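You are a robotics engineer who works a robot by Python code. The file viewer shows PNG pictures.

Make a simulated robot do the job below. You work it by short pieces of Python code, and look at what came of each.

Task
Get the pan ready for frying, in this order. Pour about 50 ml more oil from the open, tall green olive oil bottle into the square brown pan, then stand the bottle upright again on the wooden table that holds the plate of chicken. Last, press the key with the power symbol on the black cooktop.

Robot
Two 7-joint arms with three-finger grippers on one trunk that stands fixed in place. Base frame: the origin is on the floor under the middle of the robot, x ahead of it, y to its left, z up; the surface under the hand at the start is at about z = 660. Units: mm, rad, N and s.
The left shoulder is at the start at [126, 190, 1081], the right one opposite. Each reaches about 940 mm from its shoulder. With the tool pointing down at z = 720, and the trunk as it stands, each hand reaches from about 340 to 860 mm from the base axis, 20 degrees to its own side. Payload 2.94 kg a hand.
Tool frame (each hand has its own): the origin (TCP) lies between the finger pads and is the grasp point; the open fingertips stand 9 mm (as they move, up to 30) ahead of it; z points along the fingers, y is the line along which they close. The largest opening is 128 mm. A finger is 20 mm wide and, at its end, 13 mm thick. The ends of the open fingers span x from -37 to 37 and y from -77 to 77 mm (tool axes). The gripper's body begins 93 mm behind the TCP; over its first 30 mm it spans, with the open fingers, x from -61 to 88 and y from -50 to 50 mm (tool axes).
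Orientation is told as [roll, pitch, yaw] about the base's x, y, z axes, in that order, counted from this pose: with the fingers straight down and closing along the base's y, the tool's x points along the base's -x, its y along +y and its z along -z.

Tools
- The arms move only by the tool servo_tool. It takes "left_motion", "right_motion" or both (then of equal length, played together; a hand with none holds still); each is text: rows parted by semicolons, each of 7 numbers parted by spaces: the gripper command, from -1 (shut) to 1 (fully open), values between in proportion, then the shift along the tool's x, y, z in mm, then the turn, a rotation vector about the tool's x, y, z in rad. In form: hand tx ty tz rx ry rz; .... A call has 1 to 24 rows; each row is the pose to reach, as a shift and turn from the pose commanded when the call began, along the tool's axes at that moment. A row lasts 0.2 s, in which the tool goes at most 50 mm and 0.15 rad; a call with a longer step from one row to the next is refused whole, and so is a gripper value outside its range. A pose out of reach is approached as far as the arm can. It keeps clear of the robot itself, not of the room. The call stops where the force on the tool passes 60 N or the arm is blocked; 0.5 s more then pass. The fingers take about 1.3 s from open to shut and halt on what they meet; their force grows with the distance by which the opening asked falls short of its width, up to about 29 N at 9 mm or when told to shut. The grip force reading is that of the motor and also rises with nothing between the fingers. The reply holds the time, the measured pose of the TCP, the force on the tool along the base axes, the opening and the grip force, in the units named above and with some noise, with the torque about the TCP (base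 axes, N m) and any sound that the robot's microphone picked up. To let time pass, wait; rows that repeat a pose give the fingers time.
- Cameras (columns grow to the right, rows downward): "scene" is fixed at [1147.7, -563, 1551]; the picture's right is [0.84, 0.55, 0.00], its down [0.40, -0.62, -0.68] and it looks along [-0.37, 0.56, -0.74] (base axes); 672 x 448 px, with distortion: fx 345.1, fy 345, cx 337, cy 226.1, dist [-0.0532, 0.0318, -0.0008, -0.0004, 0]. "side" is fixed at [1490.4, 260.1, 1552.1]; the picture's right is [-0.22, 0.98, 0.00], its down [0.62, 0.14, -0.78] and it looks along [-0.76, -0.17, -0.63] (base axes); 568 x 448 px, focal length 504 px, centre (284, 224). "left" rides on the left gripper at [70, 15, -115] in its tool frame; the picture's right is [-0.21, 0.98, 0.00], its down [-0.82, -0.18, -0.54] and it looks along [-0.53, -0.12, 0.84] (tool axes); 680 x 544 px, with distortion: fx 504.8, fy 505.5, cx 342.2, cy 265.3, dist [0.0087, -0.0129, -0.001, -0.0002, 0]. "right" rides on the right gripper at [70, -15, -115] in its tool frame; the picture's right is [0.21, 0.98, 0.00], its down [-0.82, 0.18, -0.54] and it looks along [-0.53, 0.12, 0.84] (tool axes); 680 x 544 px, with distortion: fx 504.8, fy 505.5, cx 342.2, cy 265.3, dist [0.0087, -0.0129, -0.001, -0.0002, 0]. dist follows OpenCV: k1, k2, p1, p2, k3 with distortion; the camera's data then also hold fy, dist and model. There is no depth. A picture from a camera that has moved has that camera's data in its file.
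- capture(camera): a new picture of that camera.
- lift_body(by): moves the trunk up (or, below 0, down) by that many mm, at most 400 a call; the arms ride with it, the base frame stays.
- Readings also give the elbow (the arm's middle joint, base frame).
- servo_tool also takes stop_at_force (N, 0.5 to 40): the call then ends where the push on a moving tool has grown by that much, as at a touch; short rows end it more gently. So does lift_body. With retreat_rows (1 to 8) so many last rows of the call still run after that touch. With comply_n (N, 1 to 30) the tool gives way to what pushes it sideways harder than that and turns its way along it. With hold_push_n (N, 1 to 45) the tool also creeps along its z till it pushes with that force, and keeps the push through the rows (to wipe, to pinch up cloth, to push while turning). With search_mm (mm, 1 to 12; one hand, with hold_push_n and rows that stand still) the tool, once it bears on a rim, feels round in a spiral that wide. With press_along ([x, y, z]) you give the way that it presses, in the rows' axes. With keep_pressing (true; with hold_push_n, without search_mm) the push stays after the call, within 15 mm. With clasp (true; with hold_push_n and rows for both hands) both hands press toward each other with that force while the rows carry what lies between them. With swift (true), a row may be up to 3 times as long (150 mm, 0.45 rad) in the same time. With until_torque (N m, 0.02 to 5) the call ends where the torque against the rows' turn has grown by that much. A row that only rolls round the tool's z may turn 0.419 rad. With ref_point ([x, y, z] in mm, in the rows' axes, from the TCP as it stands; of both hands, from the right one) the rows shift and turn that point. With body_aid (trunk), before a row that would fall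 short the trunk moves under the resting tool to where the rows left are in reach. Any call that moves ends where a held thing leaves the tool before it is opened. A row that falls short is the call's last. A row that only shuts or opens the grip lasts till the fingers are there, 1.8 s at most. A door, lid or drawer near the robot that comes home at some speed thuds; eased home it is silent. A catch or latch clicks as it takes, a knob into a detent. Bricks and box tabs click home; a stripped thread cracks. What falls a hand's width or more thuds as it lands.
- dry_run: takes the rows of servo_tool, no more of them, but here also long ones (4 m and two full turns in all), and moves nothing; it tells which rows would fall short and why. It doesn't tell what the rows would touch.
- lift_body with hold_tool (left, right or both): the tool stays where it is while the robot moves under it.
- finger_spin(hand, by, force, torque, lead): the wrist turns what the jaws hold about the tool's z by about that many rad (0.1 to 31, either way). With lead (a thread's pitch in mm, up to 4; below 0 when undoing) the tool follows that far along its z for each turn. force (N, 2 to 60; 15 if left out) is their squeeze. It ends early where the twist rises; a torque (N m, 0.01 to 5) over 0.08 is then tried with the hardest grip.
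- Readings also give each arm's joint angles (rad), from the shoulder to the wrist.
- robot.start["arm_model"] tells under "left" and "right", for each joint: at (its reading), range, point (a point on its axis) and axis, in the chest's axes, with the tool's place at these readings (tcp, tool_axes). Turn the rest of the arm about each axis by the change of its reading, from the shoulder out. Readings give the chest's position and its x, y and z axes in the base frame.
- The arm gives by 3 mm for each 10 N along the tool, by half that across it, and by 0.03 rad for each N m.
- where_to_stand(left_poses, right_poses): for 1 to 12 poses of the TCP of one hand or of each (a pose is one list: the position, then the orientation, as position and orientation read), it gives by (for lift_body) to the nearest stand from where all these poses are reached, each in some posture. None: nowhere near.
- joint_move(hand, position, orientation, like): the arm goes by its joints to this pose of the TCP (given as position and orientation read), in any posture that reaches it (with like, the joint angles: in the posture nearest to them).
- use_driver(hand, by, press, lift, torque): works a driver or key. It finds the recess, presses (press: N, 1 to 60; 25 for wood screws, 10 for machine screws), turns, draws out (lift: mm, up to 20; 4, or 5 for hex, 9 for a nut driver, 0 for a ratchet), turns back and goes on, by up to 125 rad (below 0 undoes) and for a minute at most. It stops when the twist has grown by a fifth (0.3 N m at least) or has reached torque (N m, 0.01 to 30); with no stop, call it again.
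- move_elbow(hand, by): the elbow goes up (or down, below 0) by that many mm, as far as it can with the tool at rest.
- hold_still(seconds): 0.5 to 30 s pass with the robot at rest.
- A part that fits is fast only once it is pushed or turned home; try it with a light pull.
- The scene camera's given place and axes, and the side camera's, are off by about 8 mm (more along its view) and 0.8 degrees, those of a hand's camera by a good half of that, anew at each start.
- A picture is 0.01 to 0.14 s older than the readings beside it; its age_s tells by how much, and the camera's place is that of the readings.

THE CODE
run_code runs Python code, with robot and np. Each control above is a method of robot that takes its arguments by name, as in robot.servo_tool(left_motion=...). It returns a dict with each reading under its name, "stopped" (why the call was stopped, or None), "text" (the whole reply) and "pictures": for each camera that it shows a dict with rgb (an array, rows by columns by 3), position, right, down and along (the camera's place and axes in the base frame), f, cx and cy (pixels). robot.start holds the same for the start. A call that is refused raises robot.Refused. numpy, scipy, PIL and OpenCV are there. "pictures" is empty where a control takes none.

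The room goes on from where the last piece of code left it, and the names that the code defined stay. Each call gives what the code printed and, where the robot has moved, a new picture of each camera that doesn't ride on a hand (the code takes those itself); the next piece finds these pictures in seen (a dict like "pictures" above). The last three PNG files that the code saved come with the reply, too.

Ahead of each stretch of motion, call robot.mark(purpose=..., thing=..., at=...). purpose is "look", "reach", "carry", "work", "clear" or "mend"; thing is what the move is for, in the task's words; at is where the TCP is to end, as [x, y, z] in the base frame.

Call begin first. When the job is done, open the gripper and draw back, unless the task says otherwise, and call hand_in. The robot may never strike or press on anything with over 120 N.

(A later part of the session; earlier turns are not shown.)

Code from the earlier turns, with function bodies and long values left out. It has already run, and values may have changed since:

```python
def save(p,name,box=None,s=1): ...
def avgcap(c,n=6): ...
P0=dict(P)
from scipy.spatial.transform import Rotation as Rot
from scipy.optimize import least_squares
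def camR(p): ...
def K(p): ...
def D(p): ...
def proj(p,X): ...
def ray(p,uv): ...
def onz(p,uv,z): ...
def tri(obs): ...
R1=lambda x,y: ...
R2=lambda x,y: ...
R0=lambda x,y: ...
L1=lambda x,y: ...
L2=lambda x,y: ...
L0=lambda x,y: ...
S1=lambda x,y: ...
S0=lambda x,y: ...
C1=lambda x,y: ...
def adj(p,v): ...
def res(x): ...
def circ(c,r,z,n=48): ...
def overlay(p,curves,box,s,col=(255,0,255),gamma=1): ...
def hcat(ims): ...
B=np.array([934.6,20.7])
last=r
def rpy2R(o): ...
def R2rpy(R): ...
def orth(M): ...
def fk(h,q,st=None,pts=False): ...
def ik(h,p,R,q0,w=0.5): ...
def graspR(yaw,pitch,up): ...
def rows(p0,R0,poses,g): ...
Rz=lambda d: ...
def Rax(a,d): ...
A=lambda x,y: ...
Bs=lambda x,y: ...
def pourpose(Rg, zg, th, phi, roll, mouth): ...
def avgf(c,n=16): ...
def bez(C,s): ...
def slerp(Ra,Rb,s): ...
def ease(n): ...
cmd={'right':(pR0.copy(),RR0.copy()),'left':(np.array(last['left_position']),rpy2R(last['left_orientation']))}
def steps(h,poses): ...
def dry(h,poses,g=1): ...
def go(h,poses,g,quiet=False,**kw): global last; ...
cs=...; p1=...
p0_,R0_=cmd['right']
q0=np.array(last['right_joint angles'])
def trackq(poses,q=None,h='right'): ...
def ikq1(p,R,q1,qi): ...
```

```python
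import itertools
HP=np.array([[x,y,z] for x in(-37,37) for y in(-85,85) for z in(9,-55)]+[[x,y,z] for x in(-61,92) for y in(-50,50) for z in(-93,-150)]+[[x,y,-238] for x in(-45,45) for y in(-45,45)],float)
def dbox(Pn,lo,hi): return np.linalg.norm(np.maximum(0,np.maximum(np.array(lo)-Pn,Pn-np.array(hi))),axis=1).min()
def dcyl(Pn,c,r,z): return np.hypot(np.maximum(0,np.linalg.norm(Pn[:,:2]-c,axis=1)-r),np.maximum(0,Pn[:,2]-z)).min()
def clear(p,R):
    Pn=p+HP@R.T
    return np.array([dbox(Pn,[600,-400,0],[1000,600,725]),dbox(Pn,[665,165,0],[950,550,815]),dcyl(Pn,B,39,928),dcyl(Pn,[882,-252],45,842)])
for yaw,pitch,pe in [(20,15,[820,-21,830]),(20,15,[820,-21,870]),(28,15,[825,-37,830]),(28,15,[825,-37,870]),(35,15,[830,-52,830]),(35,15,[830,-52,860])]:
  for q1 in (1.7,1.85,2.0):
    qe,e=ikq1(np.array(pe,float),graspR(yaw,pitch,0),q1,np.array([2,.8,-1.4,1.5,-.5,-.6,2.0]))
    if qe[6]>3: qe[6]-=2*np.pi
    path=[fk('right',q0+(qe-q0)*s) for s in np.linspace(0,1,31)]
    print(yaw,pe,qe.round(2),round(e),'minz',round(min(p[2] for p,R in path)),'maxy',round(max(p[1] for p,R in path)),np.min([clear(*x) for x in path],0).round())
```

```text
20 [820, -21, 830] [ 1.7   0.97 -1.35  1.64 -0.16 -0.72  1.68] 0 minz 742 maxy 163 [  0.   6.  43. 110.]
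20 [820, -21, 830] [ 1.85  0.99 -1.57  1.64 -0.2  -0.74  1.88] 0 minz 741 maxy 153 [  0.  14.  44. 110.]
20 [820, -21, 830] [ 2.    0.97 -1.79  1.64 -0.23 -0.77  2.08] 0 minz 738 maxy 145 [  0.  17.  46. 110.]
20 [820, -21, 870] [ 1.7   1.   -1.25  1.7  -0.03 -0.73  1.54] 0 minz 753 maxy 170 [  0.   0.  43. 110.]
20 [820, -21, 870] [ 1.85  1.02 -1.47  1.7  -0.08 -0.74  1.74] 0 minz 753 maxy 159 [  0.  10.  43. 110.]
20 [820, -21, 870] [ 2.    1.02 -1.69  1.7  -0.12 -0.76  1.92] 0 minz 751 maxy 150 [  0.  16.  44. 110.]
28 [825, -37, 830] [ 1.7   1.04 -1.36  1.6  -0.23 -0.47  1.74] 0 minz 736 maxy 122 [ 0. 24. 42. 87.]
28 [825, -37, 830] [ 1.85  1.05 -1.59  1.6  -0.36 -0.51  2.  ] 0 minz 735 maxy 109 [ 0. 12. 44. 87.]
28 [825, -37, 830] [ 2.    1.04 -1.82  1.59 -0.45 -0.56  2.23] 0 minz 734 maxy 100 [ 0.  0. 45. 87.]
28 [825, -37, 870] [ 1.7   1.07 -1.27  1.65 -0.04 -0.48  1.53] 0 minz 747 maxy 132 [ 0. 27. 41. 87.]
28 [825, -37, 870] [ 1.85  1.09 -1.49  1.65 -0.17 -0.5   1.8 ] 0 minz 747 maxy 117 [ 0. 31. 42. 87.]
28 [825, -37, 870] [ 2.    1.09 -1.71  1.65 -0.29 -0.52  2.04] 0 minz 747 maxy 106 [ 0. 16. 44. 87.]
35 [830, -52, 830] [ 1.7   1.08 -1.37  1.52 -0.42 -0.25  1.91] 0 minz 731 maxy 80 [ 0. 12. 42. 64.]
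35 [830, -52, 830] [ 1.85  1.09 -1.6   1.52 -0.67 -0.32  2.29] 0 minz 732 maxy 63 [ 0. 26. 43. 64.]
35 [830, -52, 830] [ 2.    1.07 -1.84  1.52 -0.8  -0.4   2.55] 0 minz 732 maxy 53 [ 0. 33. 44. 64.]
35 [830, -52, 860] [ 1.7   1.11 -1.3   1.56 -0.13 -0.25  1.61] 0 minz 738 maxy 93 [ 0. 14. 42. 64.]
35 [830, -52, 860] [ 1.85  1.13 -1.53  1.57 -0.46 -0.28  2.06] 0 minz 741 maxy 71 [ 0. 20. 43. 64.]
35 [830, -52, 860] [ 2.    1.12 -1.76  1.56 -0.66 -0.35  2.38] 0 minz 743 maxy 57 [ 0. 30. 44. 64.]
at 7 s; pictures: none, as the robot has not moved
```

```python
Rg=graspR(22,16,0);pg=np.array([*B,785.]);ppre=pg-105*Rg[:,2]+[0,0,12]
qe,e=ikq1(ppre,Rg,1.7,np.array([2,.8,-1.4,1.5,-.5,-.6,2.0]));print(ppre,qe)
for yaw,pitch,pm in [(35,33,[800,-25,870]),(42,33,[800,-30,865]),(45,28,[800,-35,860]),(50,28,[805,-40,860]),(40,28,[810,-30,860]),(35,26,[810,-25,880])]:
    Rm=graspR(yaw,pitch,0);pm=np.array(pm,float)
    poses=[(p0_+(pm-p0_)*s,slerp(R0_,Rm,s)) for s in ease(10)]
    qs=trackq(poses);qm=qs[-1]
    path=[fk('right',qm+(qe-qm)*s) for s in np.linspace(0,1,31)]
    print(yaw,pitch,qm.round(2),qs[:,4].min().round(2),np.min([clear(*x) for x in poses],0).round(),'minz',round(min(p[2] for p,R in path)),np.min([clear(*x) for x in path],0).round(),dry('right',poses)[:150])
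```

```text
[841.017 -17.11  825.942] [ 1.7    0.939 -1.317  1.543 -0.117 -0.61   1.621]
35 33 [ 2.25  1.1  -1.9   1.65 -2.55  0.32 -1.8 ] -2.79 [ 72.  64.  79. 106.] minz 826 [ 38.  49.  30. 104.] every row is in reach
42 33 [ 2.32  1.09 -2.03  1.59 -2.57  0.11 -1.8 ] -2.79 [71. 64. 72. 94.] minz 826 [38. 57. 31. 94.] right hand would fall short: row 8 (row 8: the arm would meet the robot's body; short by 6.0 mm and 0.07 rad; another posture of the arm reaches the l
45 28 [ 2.15  1.14 -1.85  1.58 -2.84  0.06 -1.69] -2.86 [71. 64. 74. 86.] minz 826 [38. 71. 29. 86.] every row is in reach
50 28 [ 2.17  1.13 -1.89  1.5  -2.86 -0.1  -1.69] -2.86 [71. 64. 68. 76.] minz 826 [38. 83. 23. 76.] right hand would fall short: row 9, 10 (row 9: the arm would meet the robot's body; short by 8.0 mm and 0.105 rad; another posture of the arm reaches 
40 28 [ 2.14  1.11 -1.83  1.59 -2.85  0.17 -1.63] -2.86 [71. 64. 73. 89.] minz 826 [38. 59. 34. 89.] every row is in reach
35 26 [ 2.12  1.12 -1.75  1.65 -2.85  0.32 -1.62] -2.86 [ 71.  64.  77. 102.] minz 826 [ 38.  54.  34. 102.] every row is in reach
at 7 s; pictures: scene, side
```

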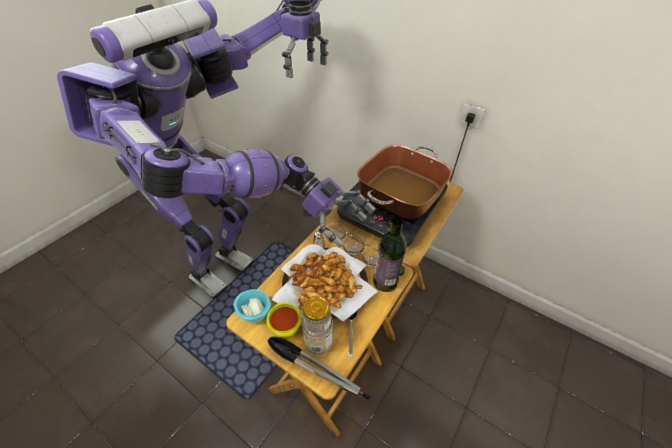

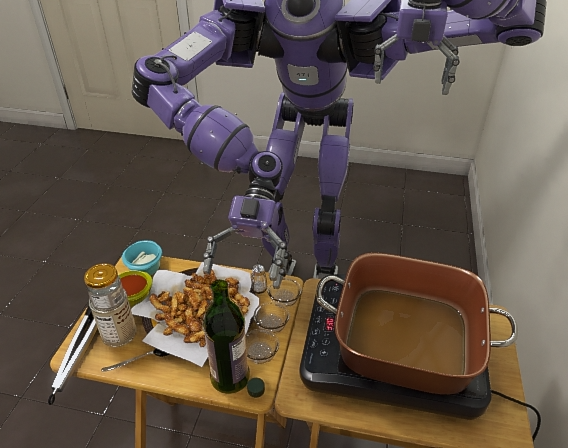

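```python
for yaw,pitch,pm in [(35,33,[805,-25,865]),(32,33,[810,-20,850]),(35,30,[810,-25,850]),(35,36,[810,-25,855])]:
    Rm=graspR(yaw,pitch,0);pm=np.array(pm,float)
    poses=[(p0_+(pm-p0_)*s,slerp(R0_,Rm,s)) for s in ease(8)]
    qs=np.array([ikq1(p,R,2.06,q0)[0] for p,R in poses]);qm=qs[-1]
    path=[fk('right',qm+(qe-qm)*s) for s in np.linspace(0,1,31)]
    print(yaw,pitch,qm.round(2),qs[:,4].round(2),np.min([clear(*x) for x in poses],0).round(),'minz',round(min(p[2] for p,R in path)),np.min([clear(*x) for x in path],0).round(),dry('right',poses)[:150])
for phi in (30,40):
  for roll in (-15,-5):
    p,R=pourpose(Rg,785,88,phi,roll,[815,330,895]);print(p,R[:,2])
    for q1 in (1.4,1.7,2.0):
        q,e=ikq1(p,R,q1,np.array([2,.2,-1.2,.9,0,-.8,0]));print('  ',phi,roll,q.round(2),round(e),fk('right',q,pts=True)[2][[3,5]].round().ravel())
```

```text
35 33 [ 2.06  1.11 -1.62  1.63 -2.36  0.4  -2.14] [-2.79 -2.79 -2.78 -2.75 -2.68 -2.56 -2.42 -2.36] [ 72.  65.  76. 102.] minz 826 [ 38.  57.  33. 102.] every row is in reach
32 33 [ 2.06  1.07 -1.65  1.62 -2.49  0.44 -1.97] [-2.79 -2.79 -2.79 -2.76 -2.71 -2.63 -2.54 -2.49] [ 71.  64.  74. 105.] minz 826 [ 29.  44.  31. 104.] every row is in reach
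35 30 [ 2.06  1.09 -1.69  1.61 -2.63  0.33 -1.86] [-2.8  -2.81 -2.82 -2.82 -2.8  -2.75 -2.68 -2.63] [71. 64. 75. 97.] minz 826 [28. 50. 34. 97.] every row is in reach
35 36 [ 2.06  1.09 -1.62  1.58 -2.2   0.42 -2.29] [-2.79 -2.78 -2.76 -2.7  -2.6  -2.45 -2.28 -2.2 ] [72. 65. 73. 99.] minz 826 [38. 55. 32. 99.] every row is in reach
[885.257 208.311 890.093] [ 0.962  0.242 -0.127]
   30 -15 [ 1.4  -0.22 -0.    1.15 -0.63 -0.47 -1.1 ] 40 [335. -29. 828. 624. 128. 904.]
   30 -15 [ 1.7   0.17 -0.78  0.94 -0.46 -0.72 -0.29] 0 [ 437. -105.  911.  656.  151.  920.]
   30 -15 [ 2.    0.32 -1.49  0.95 -0.13 -0.83  0.23] 0 [ 476. -121. 1007.  656.  151.  920.]
[885.257 208.311 890.093] [ 0.929  0.23  -0.29 ]
   30 -5 [ 1.4  -0.22 -0.    1.23 -0.48 -0.65 -1.3 ] 55 [334. -27. 828. 619. 124. 929.]
   30 -5 [ 1.7   0.1  -0.57  0.94 -0.25 -0.79 -0.71] 0 [431. -86. 911. 664. 154. 959.]
   30 -5 [ 2.    0.32 -1.35  0.95  0.13 -0.82 -0.13] 0 [ 477. -122. 1011.  664.  154.  959.]
[905.321 222.36  890.093] [ 0.905  0.405 -0.127]
   40 -15 [ 1.4  -0.15 -0.    1.14 -0.17 -0.39 -1.5 ] 57 [346. -48. 825. 641. 100. 898.]
   40 -15 [ 1.7   0.13 -0.59  0.81 -0.35 -0.41 -0.57] 0 [435. -95. 912. 690. 126. 920.]
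   40 -15 [ 2.    0.32 -1.49  0.82 -0.22 -0.54  0.29] 0 [ 476. -120. 1007.  690.  126.  920.]
[905.321 222.36  890.093] [ 0.875  0.387 -0.29 ]
   40 -5 [ 1.4  -0.16 -0.    1.21 -0.15 -0.59 -1.57] 72 [345. -46. 826. 635.  98. 921.]
   40 -5 [ 1.7  -0.01 -0.2   0.81 -0.11 -0.56 -1.25] 0 [420. -57. 912. 697. 130. 959.]
   40 -5 [ 2.    0.32 -1.33  0.82  0.2  -0.53 -0.27] 0 [ 477. -120. 1011.  697.  130.  959.]
at 7 s; pictures: scene, side
```

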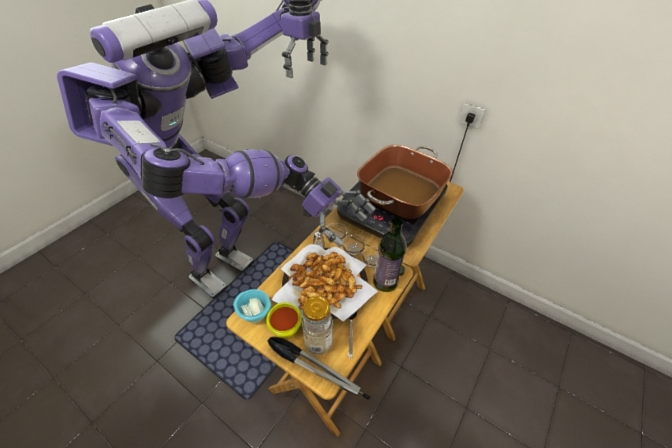

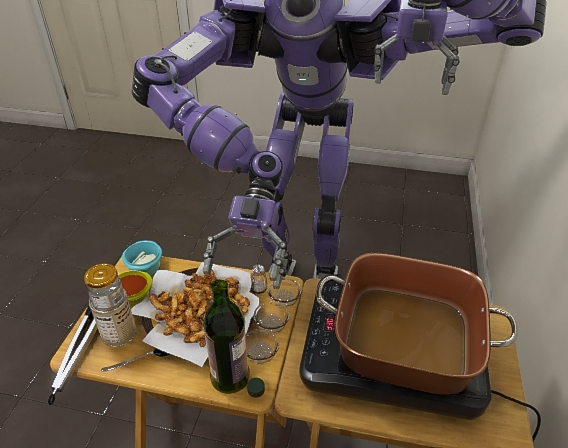

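```python
Rm=graspR(35,33,0);pm=np.array([805,-25,865.])
poses=[(p0_+(pm-p0_)*s,slerp(R0_,Rm,s)) for s in ease(9)]
robot.mark(purpose='mend',thing='olive oil bottle',at=ppre.tolist())
r=go('right',poses,1)
qm=np.array(last['right_joint angles'])
Rg=graspR(20,16,0);pg=np.array([*B,785.]);ppre=pg-110*Rg[:,2]+[0,0,14]
qe,e=ikq1(ppre,Rg,1.75,qe);print(ppre,qe)
path=[fk('right',qm+(qe-qm)*s) for s in np.linspace(0,1,31)]
print(np.min([clear(*x) for x in path],0).round(),np.array([p for p,R in path[::5]]).round())
```

```text
time_s: 10.4
left_position: [428.8, 300.5, 1103.0]
left_orientation: [0.0, 0.0, -0.001]
left_wrist_force: [1.1, 0.4, 0.4]
left_wrist_torque: [-0.03, -0.01, -0.04]
left_grip_width: 128.1
left_gripper_force: 0.0
left_joint angles: [1.977, 1.813, -0.658, 2.065, 2.136, -2.005, 0.937]
left_elbow: [232.2, 521.3, 1184.2]
right_position: [804.7, -25.6, 865.3]
right_orientation: [-0.005, -0.994, 0.616]
right_wrist_force: [0.4, -0.4, -0.3]
right_wrist_torque: [0.01, -0.03, 0.01]
right_grip_width: 127.9
right_gripper_force: 0.0
right_joint angles: [2.087, 1.11, -1.662, 1.63, -2.375, 0.389, -2.103]
right_elbow: [435.6, -381.1, 1106.3]
right joints allow a turn about the tool's z of: [6.283, 0.0]
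trunk travel left (down, up): [-283.0, 264.0]
chest position: [76.6, -0.1, 1082.7]
chest axes: [[0.8155, 0.0, -0.5788], [0.0, 1.0, 0.0], [0.5788, 0.0, 0.8155]]
stops so far: 1
err [-0.3 -0.6  0.3] [-0.003 -0.001  0.001]
[835.238 -15.465 829.32 ] [ 1.75   0.945 -1.39   1.579 -0.121 -0.686  1.69 ]
[ 42.  56.  36. 102.] [[806. -25. 866.]
 [771.  28. 858.]
 [756.  66. 876.]
 [766.  79. 900.]
 [794.  65. 908.]
 [824.  29. 886.]
 [835. -15. 829.]]
at 10 s; pictures: scene, side
```

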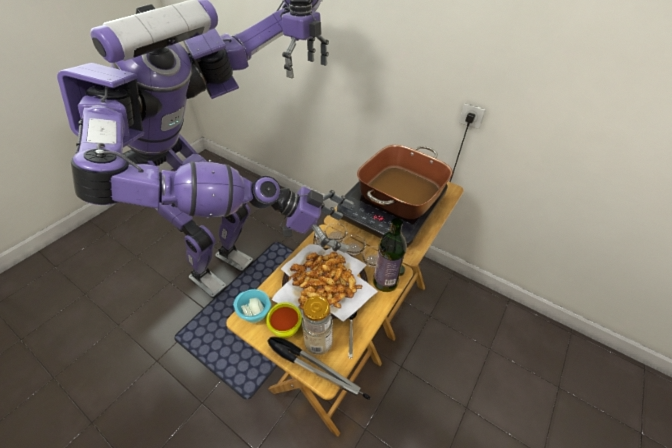

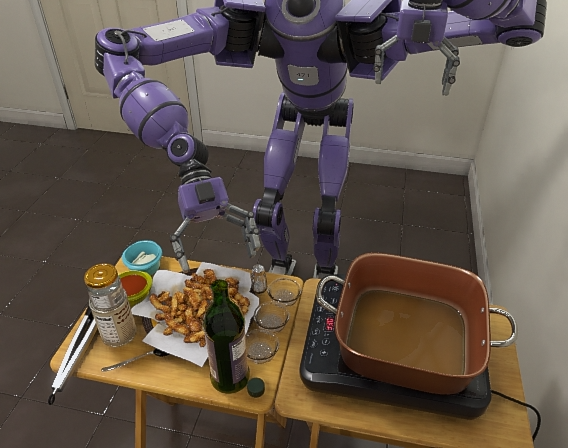

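```python
r=robot.joint_move(hand='right',position=ppre.tolist(),orientation=R2rpy(Rg).tolist(),like=qe.tolist());last=r;print(r['text'])
cmd['right']=(np.array(r['right_position']),rpy2R(r['right_orientation']))
print(cmd['right'][0]-ppre,Rot.from_matrix(cmd['right'][1]@Rg.T).as_rotvec())
p2=avgf('right',4)
overlay(p2,cs,(0,0,680,544),2,gamma=.7).save('r.png')
```

```text
time_s: 15.1
left_position: [428.9, 300.5, 1103.1]
left_orientation: [0.0, 0.0, -0.001]
left_wrist_force: [-0.1, -0.3, -0.6]
left_wrist_torque: [-0.03, 0.03, 0.0]
left_grip_width: 128.1
left_gripper_force: 0.0
left_joint angles: [1.979, 1.812, -0.656, 2.063, 2.136, -2.009, 0.939]
left_elbow: [233.0, 522.4, 1181.6]
right_position: [835.7, -14.8, 830.0]
right_orientation: [0.009, -1.291, 0.338]
right_wrist_force: [0.5, 0.5, 0.5]
right_wrist_torque: [0.04, -0.01, -0.02]
right_grip_width: 127.9
right_gripper_force: 0.0
right_joint angles: [1.693, 0.935, -1.297, 1.58, -0.099, -0.681, 1.602]
right_elbow: [434.3, -360.6, 980.1]
trunk travel left (down, up): [-283.0, 264.0]
chest position: [76.4, 0.2, 1080.9]
chest axes: [[0.815, 0.0, -0.5795], [0.0, 1.0, 0.0], [0.5795, 0.0, 0.815]]
stops so far: 1
[0.462 0.665 0.68 ] [ 0.002  0.001 -0.002]
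at 15 s; pictures: scene, side, r.png
```

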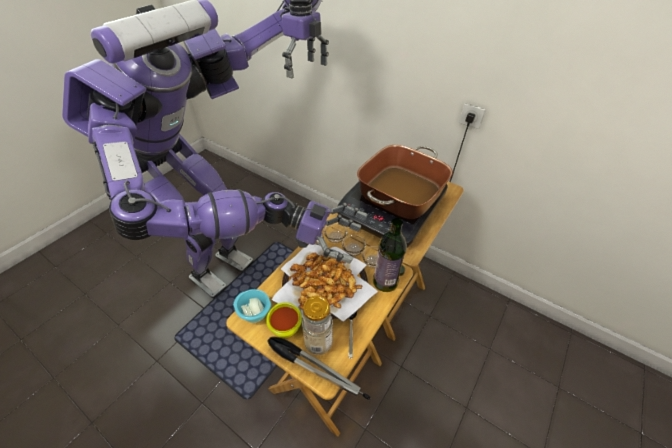

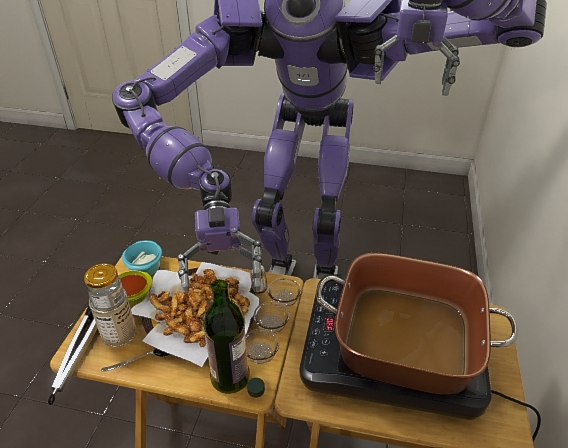

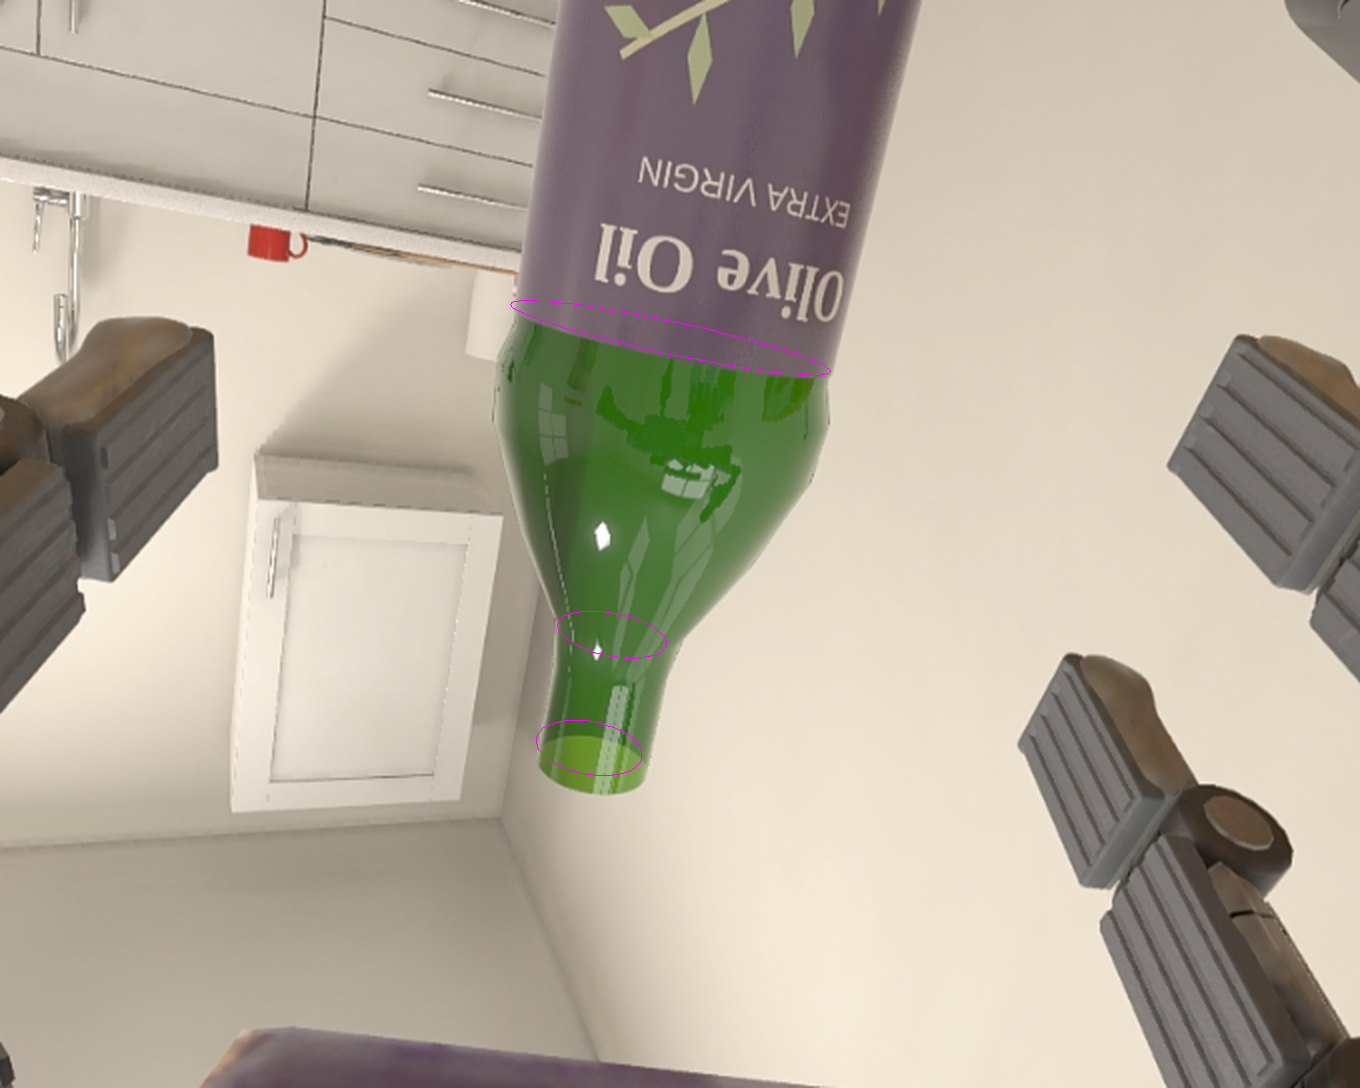

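```python
top=tri([(P0['right'],R2(350,952)[1]),(p1,(471.5/1.6,661/1.6)),(p2,(592/2,765/2))]);print('top',top,tri([(p1,(471.5/1.6,661/1.6)),(p2,(592/2,765/2))]))
a=p2['flt'];m=((a[...,1]>a[...,0]+8)&(a[...,1]>a[...,2]+8))|((a.sum(2)<480)&(a[...,0]>a[...,1]+4)&(a[...,2]>a[...,1]-6))
def axd(p,uv,Bc):
    d=ray(p,uv);o=p['position'];t=((Bc-o[:2])@d[:2])/(d[:2]@d[:2]);x=o+t*d;n=np.array([-d[1],d[0]])/np.linalg.norm(d[:2]);return (x[:2]-Bc)@n,x[2]
Lp=[(557,5),(540,130),(520,280),(515,320),(503,350),(494,400),(499,445),(512,500),(532,555),(553,605),(556,635),(548,695),(539,755)]
Rp=[(922,5),(890,135),(850,295),(828,385),(830,420),(820,460),(808,490),(770,540),(730,590),(690,630),(673,660),(659,715),(646,770)]
for l,r_ in zip(Lp,Rp): print(np.round(axd(p2,np.array(l)/2,top[:2]),1),np.round(axd(p2,np.array(r_)/2,top[:2]),1))
p0_,R0_=cmd['right']
for phi,roll in [(30,-15),(35,-15),(25,-15),(30,-10)]:
    poses=[(bez([p0_,pg-60*Rg[:,2],pg],s),slerp(R0_,Rg,s)) for s in np.linspace(0,1,4)[1:]]
    poses+=[(pg+[0,0,90],Rg),pourpose(Rg,785,15,phi/3,roll/3,[915,90,1065]),pourpose(Rg,785,45,phi*.7,roll*.7,[860,245,1040]),pourpose(Rg,785,72,phi,roll,[815,330,960]),pourpose(Rg,785,80,phi,roll,[815,330,925]),pourpose(Rg,785,90,phi,roll,[815,330,895])]
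    poses+=poses[-2::-1]
    print(phi,roll,dry('right',poses))
```

```text
top [933.199  21.37  928.594] [928.019  19.856 925.837]
[-38.5 755.3] [ 36.4 740. ]
[-38.  779.7] [ 36.4 765.5]
[-37.3 811.3] [ 36.3 799.5]
[-37.  820.2] [ 36.4 820. ]
[-38.6 827.3] [ 38.8 827.6]
[-38.9 838.9] [ 38.8 837.2]
[-36.2 849.3] [ 37.8 844.8]
[-31.2 862.2] [ 31.8 859.1]
[-24.3 875.4] [ 25.2 874.1]
[-17.1 887.6] [ 17.7 887. ]
[-15.1 895.5] [ 15.2 896. ]
[-14.3 912.3] [ 14.7 911.8]
[-13.8 929.7] [ 14.5 928.1]
30 -15 every row is in reach
35 -15 every row is in reach
25 -15 every row is in reach
30 -10 every row is in reach
at 15 s; pictures: scene, side
```

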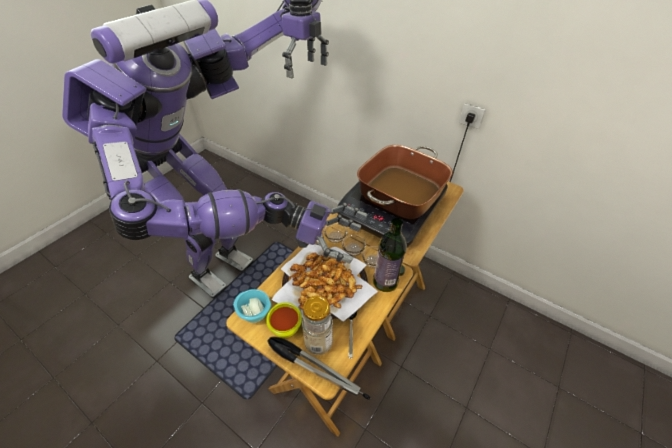

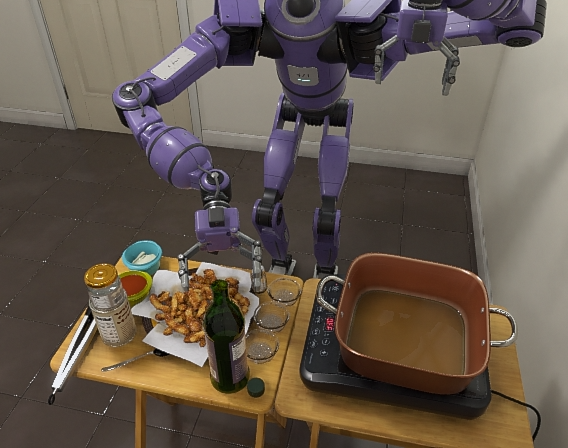

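```python
B=np.array([933.,20.7]);pg=np.array([932.,20.4,785.])
robot.mark(purpose='reach',thing='olive oil bottle',at=pg.tolist())
poses=[(bez([p0_,pg-55*Rg[:,2],pg],s),slerp(R0_,Rg,s)) for s in ease(8)]+[(pg,Rg)]*2
r=go('right',poses,[1]*6+[.8,.6,.3,-1])
p3=avgf('right',8)
overlay(p3,cs,(0,0,680,544),1.5,gamma=.7).save('r.png')
hcat([overlay(avgf('side',4),[],(150,220,320,420),4),overlay(avgf('scene',4),[],(320,190,440,310),6.6)]).save('l.png')
```

```text
time_s: 18.4
left_position: [428.9, 300.6, 1103.0]
left_orientation: [0.0, 0.0, -0.001]
left_wrist_force: [-0.5, -0.6, -0.5]
left_mean force: [-0.05, 0.05, -0.24]
left_wrist_torque: [-0.03, 0.01, 0.03]
left_grip_width: 128.1
left_gripper_force: 0.1
left_joint angles: [1.976, 1.813, -0.658, 2.065, 2.135, -2.005, 0.937]
left_elbow: [234.6, 520.0, 1182.3]
right_position: [932.0, 18.9, 785.0]
right_orientation: [0.0, -1.294, 0.354]
right_wrist_force: [-0.5, 0.8, -0.4]
right_mean force: [-0.38, 0.52, 0.0]
right_wrist_torque: [0.02, 0.01, 0.02]
right_grip_width: 72.2
right_gripper_force: 28.4
right_joint angles: [1.731, 0.621, -1.264, 0.969, -0.19, -0.377, 1.623]
right_elbow: [463.3, -253.0, 949.1]
right joints allow a turn about the tool's z of: [4.189, -1.571]
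trunk travel left (down, up): [-283.0, 264.0]
chest position: [76.2, 0.4, 1082.1]
chest axes: [[0.8156, 0.0, -0.5786], [0.0, 1.0, -0.0001], [0.5786, 0.0001, 0.8156]]
stops so far: 1
err [ 0.  -1.5  0. ] [ 0.001 -0.002  0.005]
at 18 s; pictures: scene, side, r.png, l.png
```

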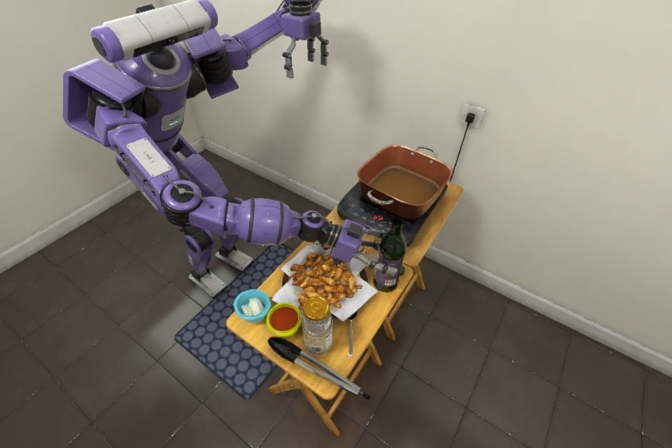

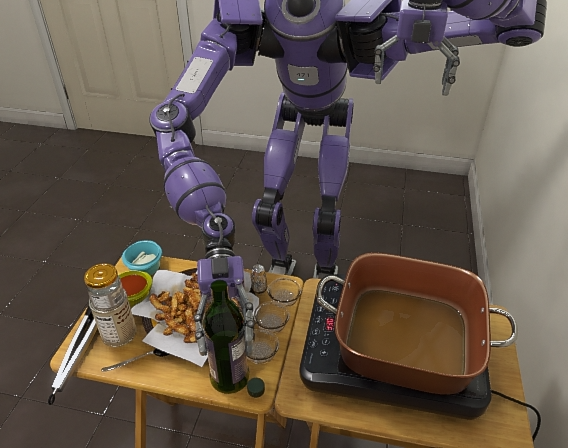

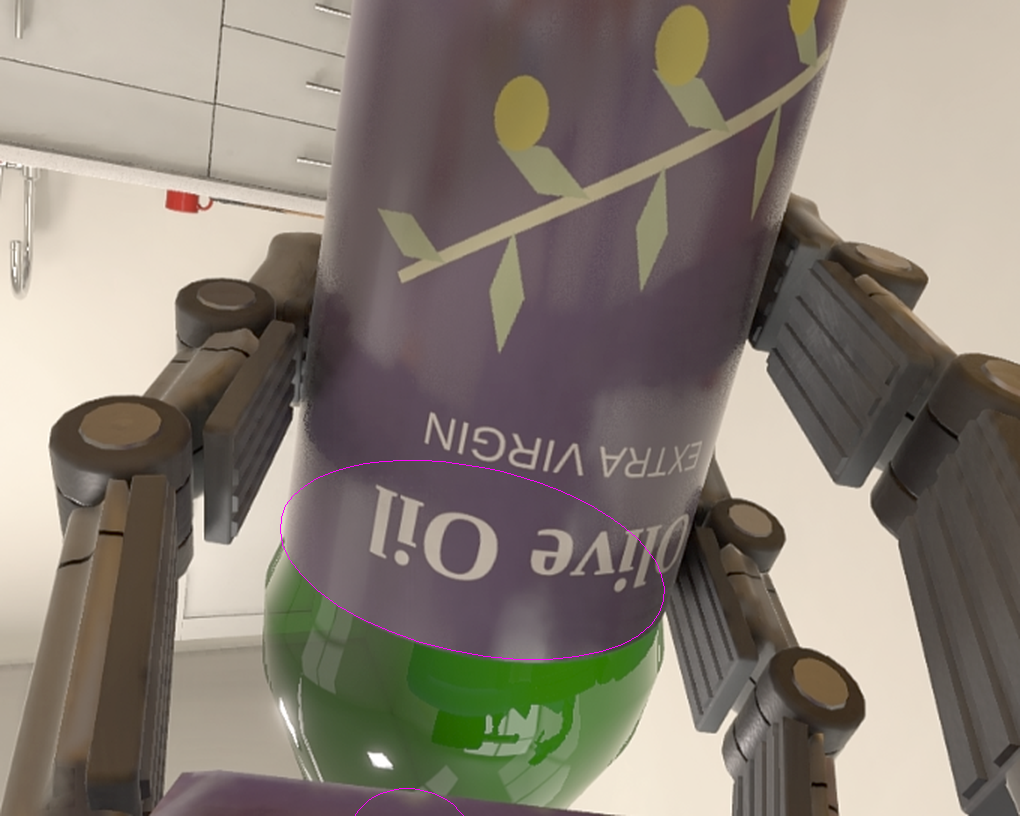

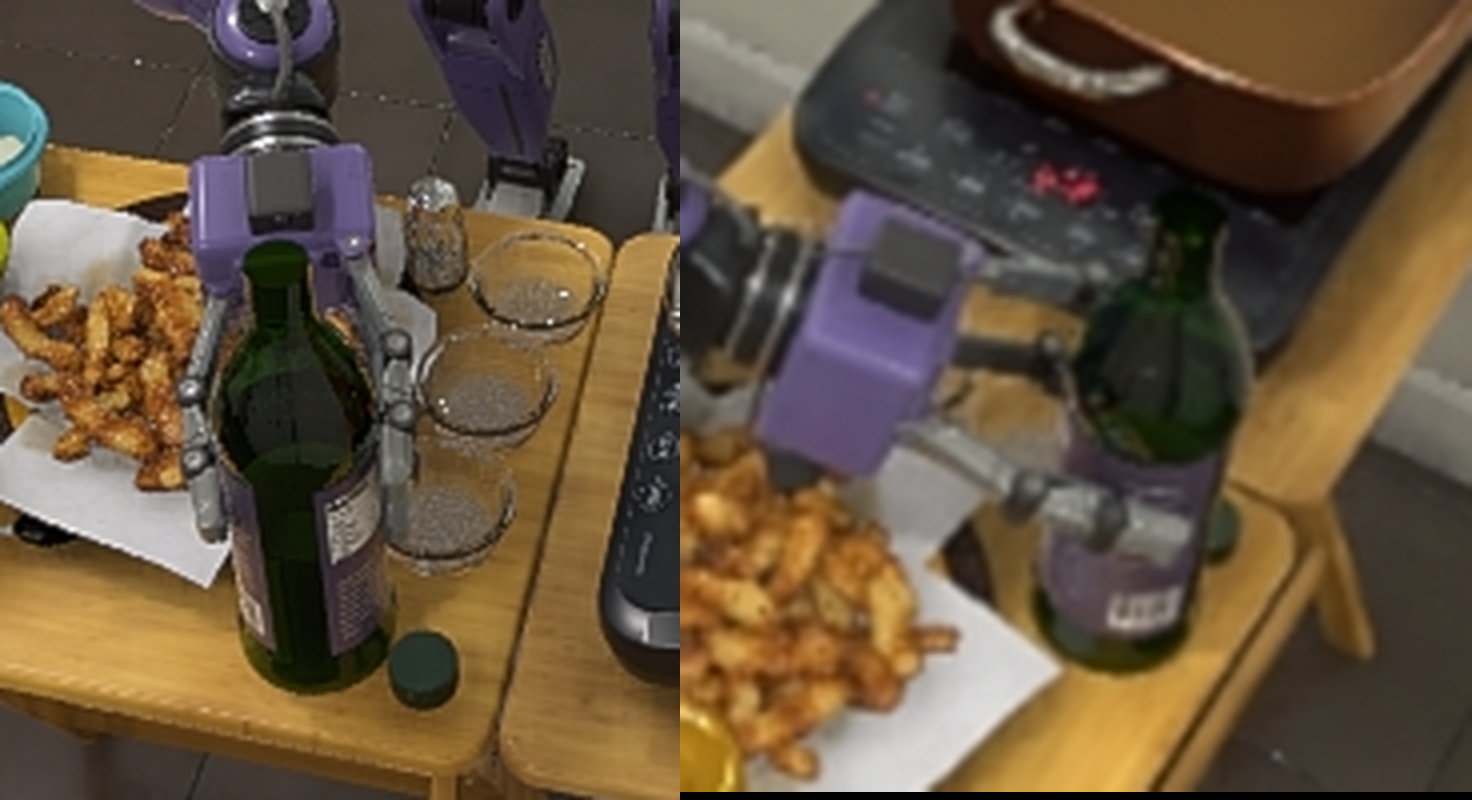

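```python
GR={c:avgf(c) for c in ['side','scene']}
pg_m,Rg_m=np.array(last['right_position']),rpy2R(last['right_orientation'])
prof=np.array([(657,36),(662,38.7),(685,38.7),(692,36.8),(820,36.8),(827,38.7),(838,38.7),(847,37),(860,31.6),(875,24.7),(887,17.4),(895,15.1),(912,14.5),(927.5,14.2)])
def mkvol(wall=2.5,bot=6):
    zz=np.arange(657+bot+.25,927.5,.5);rr=np.interp(zz,*prof.T)-wall
    def V(th,h=0):
        th=np.radians(th)
        # liquid where (z-ztop)cos + (u+rl) sin < h ; u across, upward
        u=(h-(zz-927.5)*np.cos(th))/np.sin(th)-rr[-1];c=np.clip(u/rr,-1,1)
        return (rr**2*(np.pi-np.arccos(c)+c*np.sqrt(1-c*c))).sum()*.5/1000
    return V,lambda z:(np.pi*rr[zz<z]**2).sum()*.5/1000
from scipy.optimize import brentq
for wall in (1.,2.5,3.5):
    V,Vup=mkvol(wall);v0=Vup(757.5);t0=brentq(lambda t:V(t)-v0,30,110);t1=brentq(lambda t:V(t)-v0+50,30,110)
    print(wall,Vup(930),v0,t0,t1,V(t1,1)-V(t1))
PHI,ROLL=30,-13
MOUTH=np.array([812,332,897.])
def bp(th,phi,roll,tcp): return np.array(tcp,float),Rz(phi)@Rax([1,0,0],-th)@Rz(roll)@Rg
def pp_(th):
    p,R=pourpose(Rg,783.5,th,PHI,ROLL,MOUTH);p[2]=888+0.8*max(0,82-th);return p,R
def bottlepts(p,R):
    M=R@Rg.T;return np.vstack([(circ([0,0],r_,z-785,25))@M.T+p for z,r_ in zip(np.arange(657,928,10),np.interp(np.arange(657,928,10),*prof.T))])
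HG=np.array([[x,y,z] for x in(-37,-17,0,17,37) for y in(-58,58) for z in(25,0,-25,-55,-75)]+[[x,y,z] for x in(-61,-30,0,30,60,92) for y in(-50,50) for z in(-93,-120,-150)]+[[x,y,-238] for x in(-45,45) for y in(-45,45)],float)
def clear2(p,R):
    Pn=np.vstack([bottlepts(p,R),p+HG@R.T]);return dbox(Pn,[665,218,0],[950,500,812]),dbox(Pn,[750,165,0],[850,225,810])
for th in (50,60,70,78,82,86): print(th,pp_(th)[0],np.round(clear2(*pp_(th))))
pe=pp_(66)[0]
def carry(s):
    p=bez([pg,pg+[0,0,110],pg+[-10,30,135],pe+[12,-60,8],pe],s);w=np.clip((s-.22)/.78,0,1);w=w**1.5
    return bp(66*w,PHI*w,ROLL*w,p),66*w
poses=[carry(s)[0] for s in ease(24)]
for s in ease(24):
    (p,R),th=carry(s);print(p.round(),round(th),(p+R@Rg.T@[0,0,142]).round(),np.round(clear2(p,R)),bottlepts(p,R)[:,2].min().round())
print(steps('right',poses),dry('right',poses,-1));print(trackq(poses)[::3])
```

```text
1.0 880.8812500476635 391.6681133720764 86.08900768940273 87.26352335610643 15.805188418255398
2.5 804.3657189342592 359.9944976987678 86.57129325223298 87.79829379857783 15.092073671695402
3.5 755.4327430008426 339.62095518097277 86.89305428795537 88.15770658104884 14.61514760017053
50 [866.427 237.729 913.6  ] [22. 28.]
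60 [873.531 225.425 905.6  ] [21. 31.]
70 [878.765 216.359 897.6  ] [21. 28.]
78 [881.497 211.627 891.2  ] [18. 23.]
82 [882.359 210.135 888.   ] [15. 22.]
86 [882.877 209.238 888.   ] [15. 24.]
[932.  20. 787.] 0 [932.  20. 929.] [131. 106.] 659.0
[932.  20. 793.] 0 [932.  20. 935.] [132. 106.] 665.0
[932.  21. 803.] 0 [932.  21. 945.] [133. 106.] 675.0
[932.  21. 815.] 0 [932.  21. 957.] [133. 105.] 687.0
[931.  23. 828.] 0 [931.  23. 970.] [133. 103.] 700.0
[930.  25. 842.] 0 [930.  25. 984.] [132. 101.] 714.0
[929.  29. 856.] 0 [929.  29. 998.] [129.  98.] 728.0
[927.  35. 868.] 1 [ 927.   37. 1010.] [125.  95.] 740.0
[925.  43. 879.] 3 [ 925.   50. 1021.] [120.  91.] 750.0
[922.  53. 889.] 6 [ 921.   67. 1030.] [114.  87.] 758.0
[918.  65. 896.] 10 [ 916.   89. 1036.] [107.  80.] 764.0
[914.  79. 901.] 14 [ 910.  113. 1039.] [98. 72.] 768.0
[909.  95. 905.] 19 [ 902.  141. 1039.] [89. 64.] 772.0
[905. 111. 907.] 25 [ 893.  169. 1036.] [78. 55.] 776.0
[900. 129. 908.] 30 [ 883.  198. 1030.] [66. 47.] 779.0
[895. 146. 908.] 36 [ 872.  226. 1022.] [55. 41.] 783.0
[891. 162. 907.] 42 [ 860.  251. 1013.] [45. 37.] 787.0
[887. 177. 906.] 47 [ 849.  274. 1002.] [37. 34.] 792.0
[884. 190. 904.] 52 [838. 292. 991.] [31. 32.] 798.0
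[881. 200. 903.] 57 [829. 307. 981.] [26. 30.] 803.0
[879. 209. 902.] 61 [822. 318. 972.] [22. 30.] 808.0
[878. 215. 901.] 64 [817. 326. 965.] [20. 30.] 812.0
[877. 218. 901.] 65 [813. 330. 960.] [19. 30.] 815.0
[877. 220. 901.] 66 [812. 332. 959.] [19. 30.] 816.0
(np.float64(17.953103336195312), 0.10522043561463866) every row is in reach
[[ 1.74   0.624 -1.273  0.973 -0.171 -0.383  1.617]
 [ 1.791  0.667 -1.316  1.039 -0.077 -0.419  1.582]
 [ 1.868  0.71  -1.366  1.12   0.045 -0.474  1.535]
 [ 1.988  0.716 -1.474  1.17   0.205 -0.538  1.411]
 [ 2.121  0.652 -1.619  1.172  0.348 -0.612  1.211]
 [ 2.212  0.533 -1.743  1.13   0.39  -0.684  1.02 ]
 [ 2.252  0.416 -1.842  1.07   0.329 -0.727  0.889]
 [ 2.259  0.347 -1.907  1.026  0.237 -0.74   0.83 ]]
at 18 s; pictures: scene, side
```

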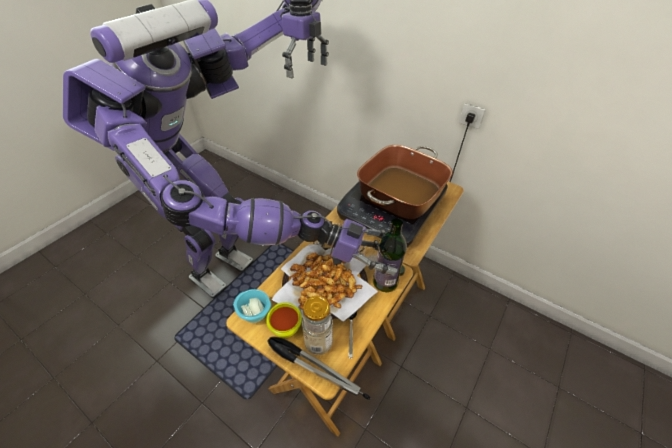

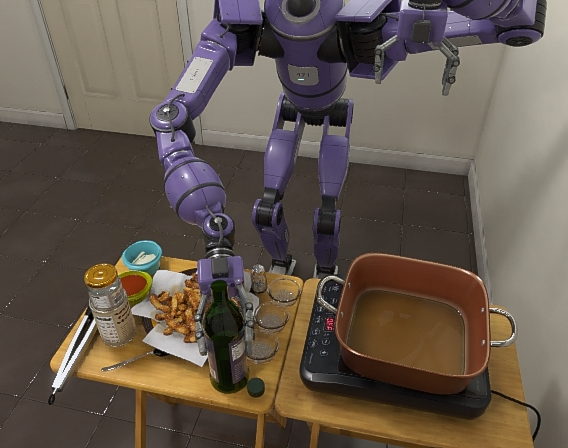

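```python
def pp_(th):
    p,R=pourpose(Rg,783.5,th,PHI,ROLL,MOUTH);p[2]=893+0.8*max(0,82-th);return p,R
pe=pp_(66)[0]
poses=[carry(s)[0] for s in ease(24)]
robot.mark(purpose='carry',thing='olive oil bottle',at=pe.tolist())
r=go('right',poses,-1)
T66={c:avgf(c) for c in ['side','scene','left','right']}
hcat([overlay(T66['left'],[],(0,0,680,544),1.3),overlay(T66['right'],[],(0,0,680,544),1.3)]).save('r.png')
hcat([overlay(T66['side'],[],(220,190,520,420),3.5),overlay(T66['scene'],[],(330,110,480,250),5.5)]).save('l.png')
```

```text
time_s: 23.5
left_position: [429.3, 300.5, 1102.8]
left_orientation: [0.0, 0.0, -0.001]
left_wrist_force: [-0.7, -0.2, -0.6]
left_wrist_torque: [-0.02, 0.0, -0.01]
left_grip_width: 128.1
left_gripper_force: 0.0
left_joint angles: [1.976, 1.813, -0.658, 2.065, 2.136, -2.005, 0.937]
left_elbow: [234.6, 520.0, 1182.3]
right_position: [876.1, 219.6, 904.9]
right_orientation: [-1.33, -0.367, 1.798]
right_wrist_force: [0.1, -0.7, -3.9]
right_wrist_torque: [0.15, 0.1, -0.02]
right_grip_width: 72.2
right_gripper_force: 29.2
right_joint angles: [2.046, 0.368, -1.468, 1.026, 0.068, -0.778, 0.442]
right_elbow: [484.6, -131.7, 1026.7]
right joints allow a turn about the tool's z of: [4.014, 0.0]
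trunk travel left (down, up): [-283.0, 264.0]
chest position: [76.7, 0.3, 1081.9]
chest axes: [[0.8153, 0.0, -0.5791], [0.0, 1.0, 0.0], [0.5791, 0.0, 0.8153]]
stops so far: 1
err [-0.807  0.023 -0.9  ] [-0.002  0.003  0.003]
at 24 s; pictures: scene, side, r.png, l.png
```

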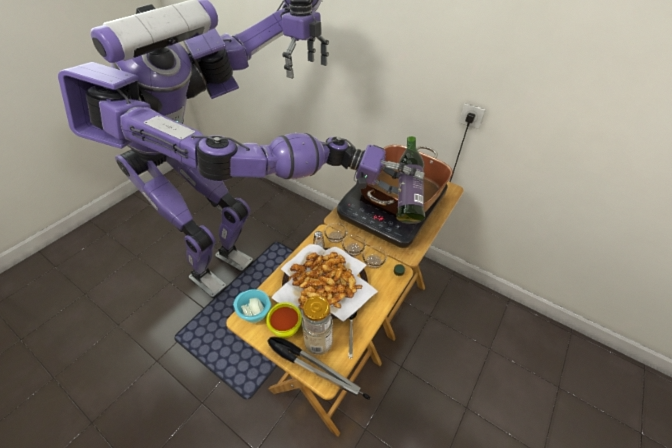

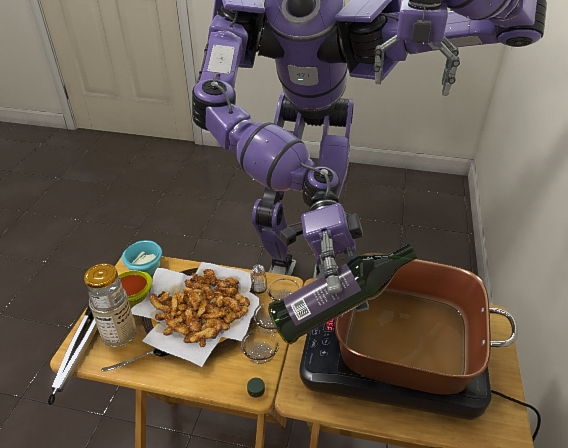

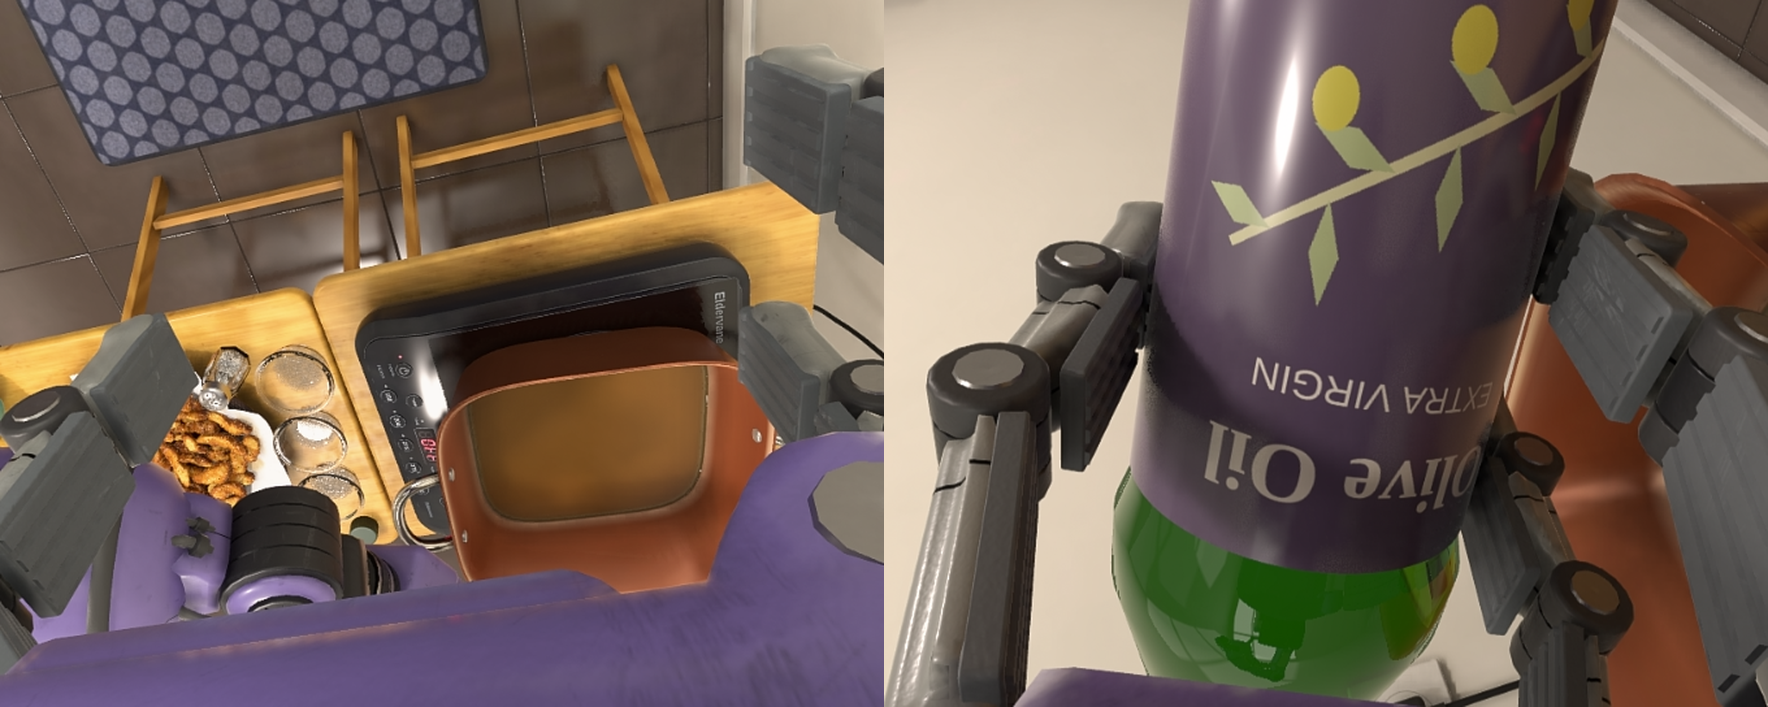

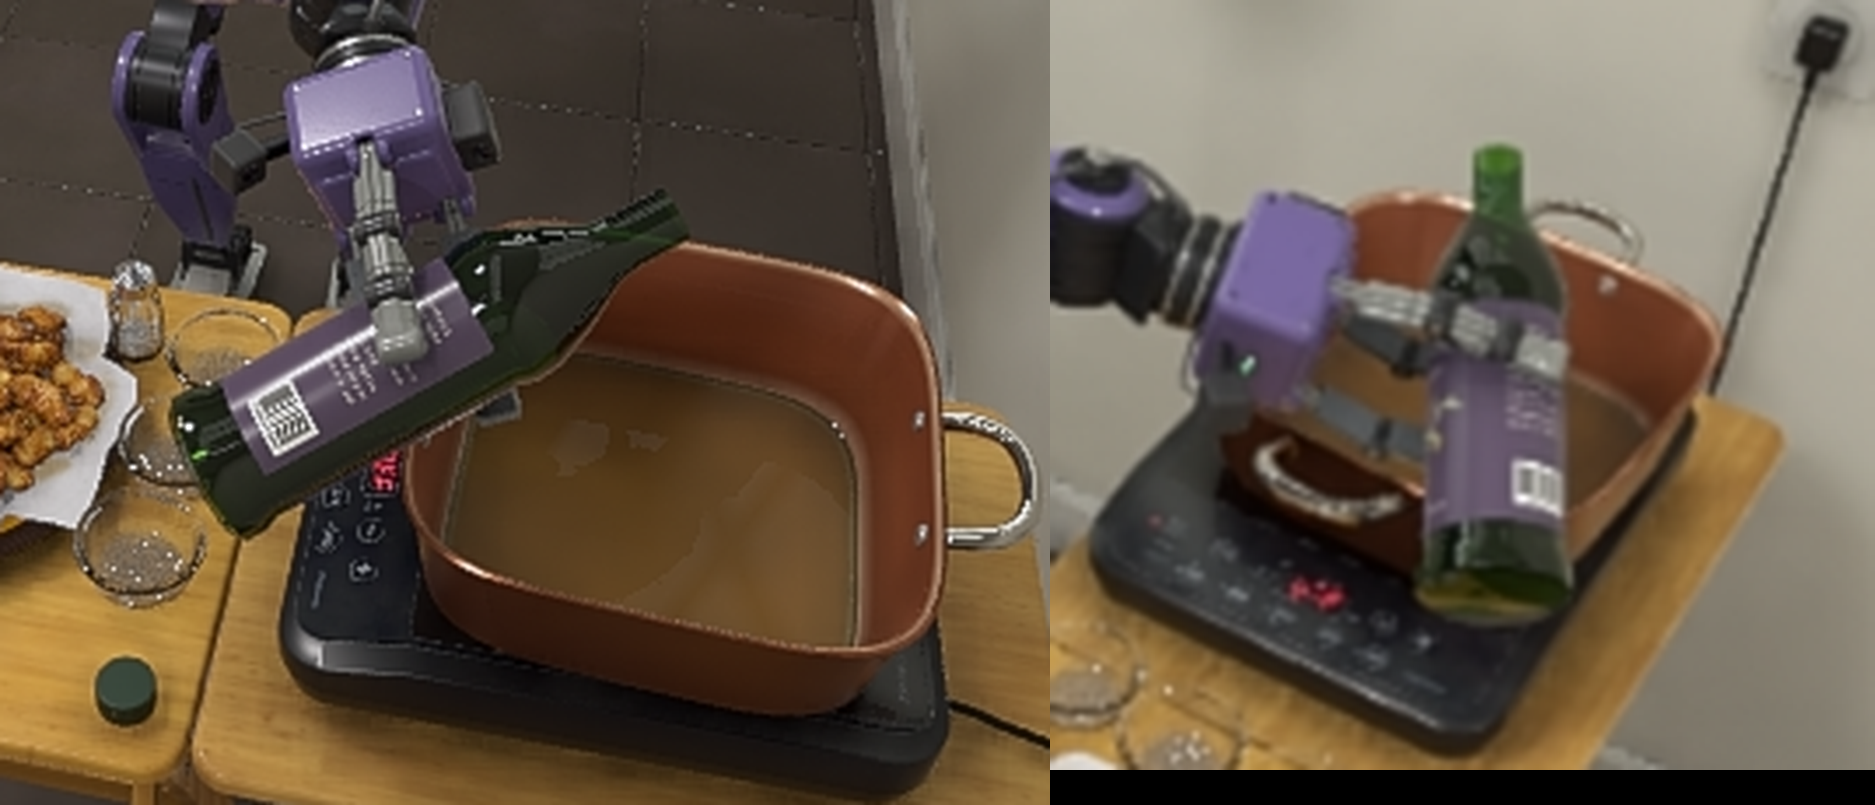

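```python
def tilt(r): return np.degrees(np.arccos((rpy2R(r['right_orientation'])@Rg_m.T)[2,2]))
print(tilt(last))
print(dry('right',[pp_(t) for t in list(range(68,92,2))+[85,80,70]],-1))
overlay(T66['left'],[],(335,260,600,430),6,gamma=.8).save('r.png')
overlay(T66['side'],[],(335,270,490,385),10,gamma=.8).save('l.png')
```

```text
66.04690611076461
every row is in reach
at 24 s; pictures: scene, side, r.png, l.png
```

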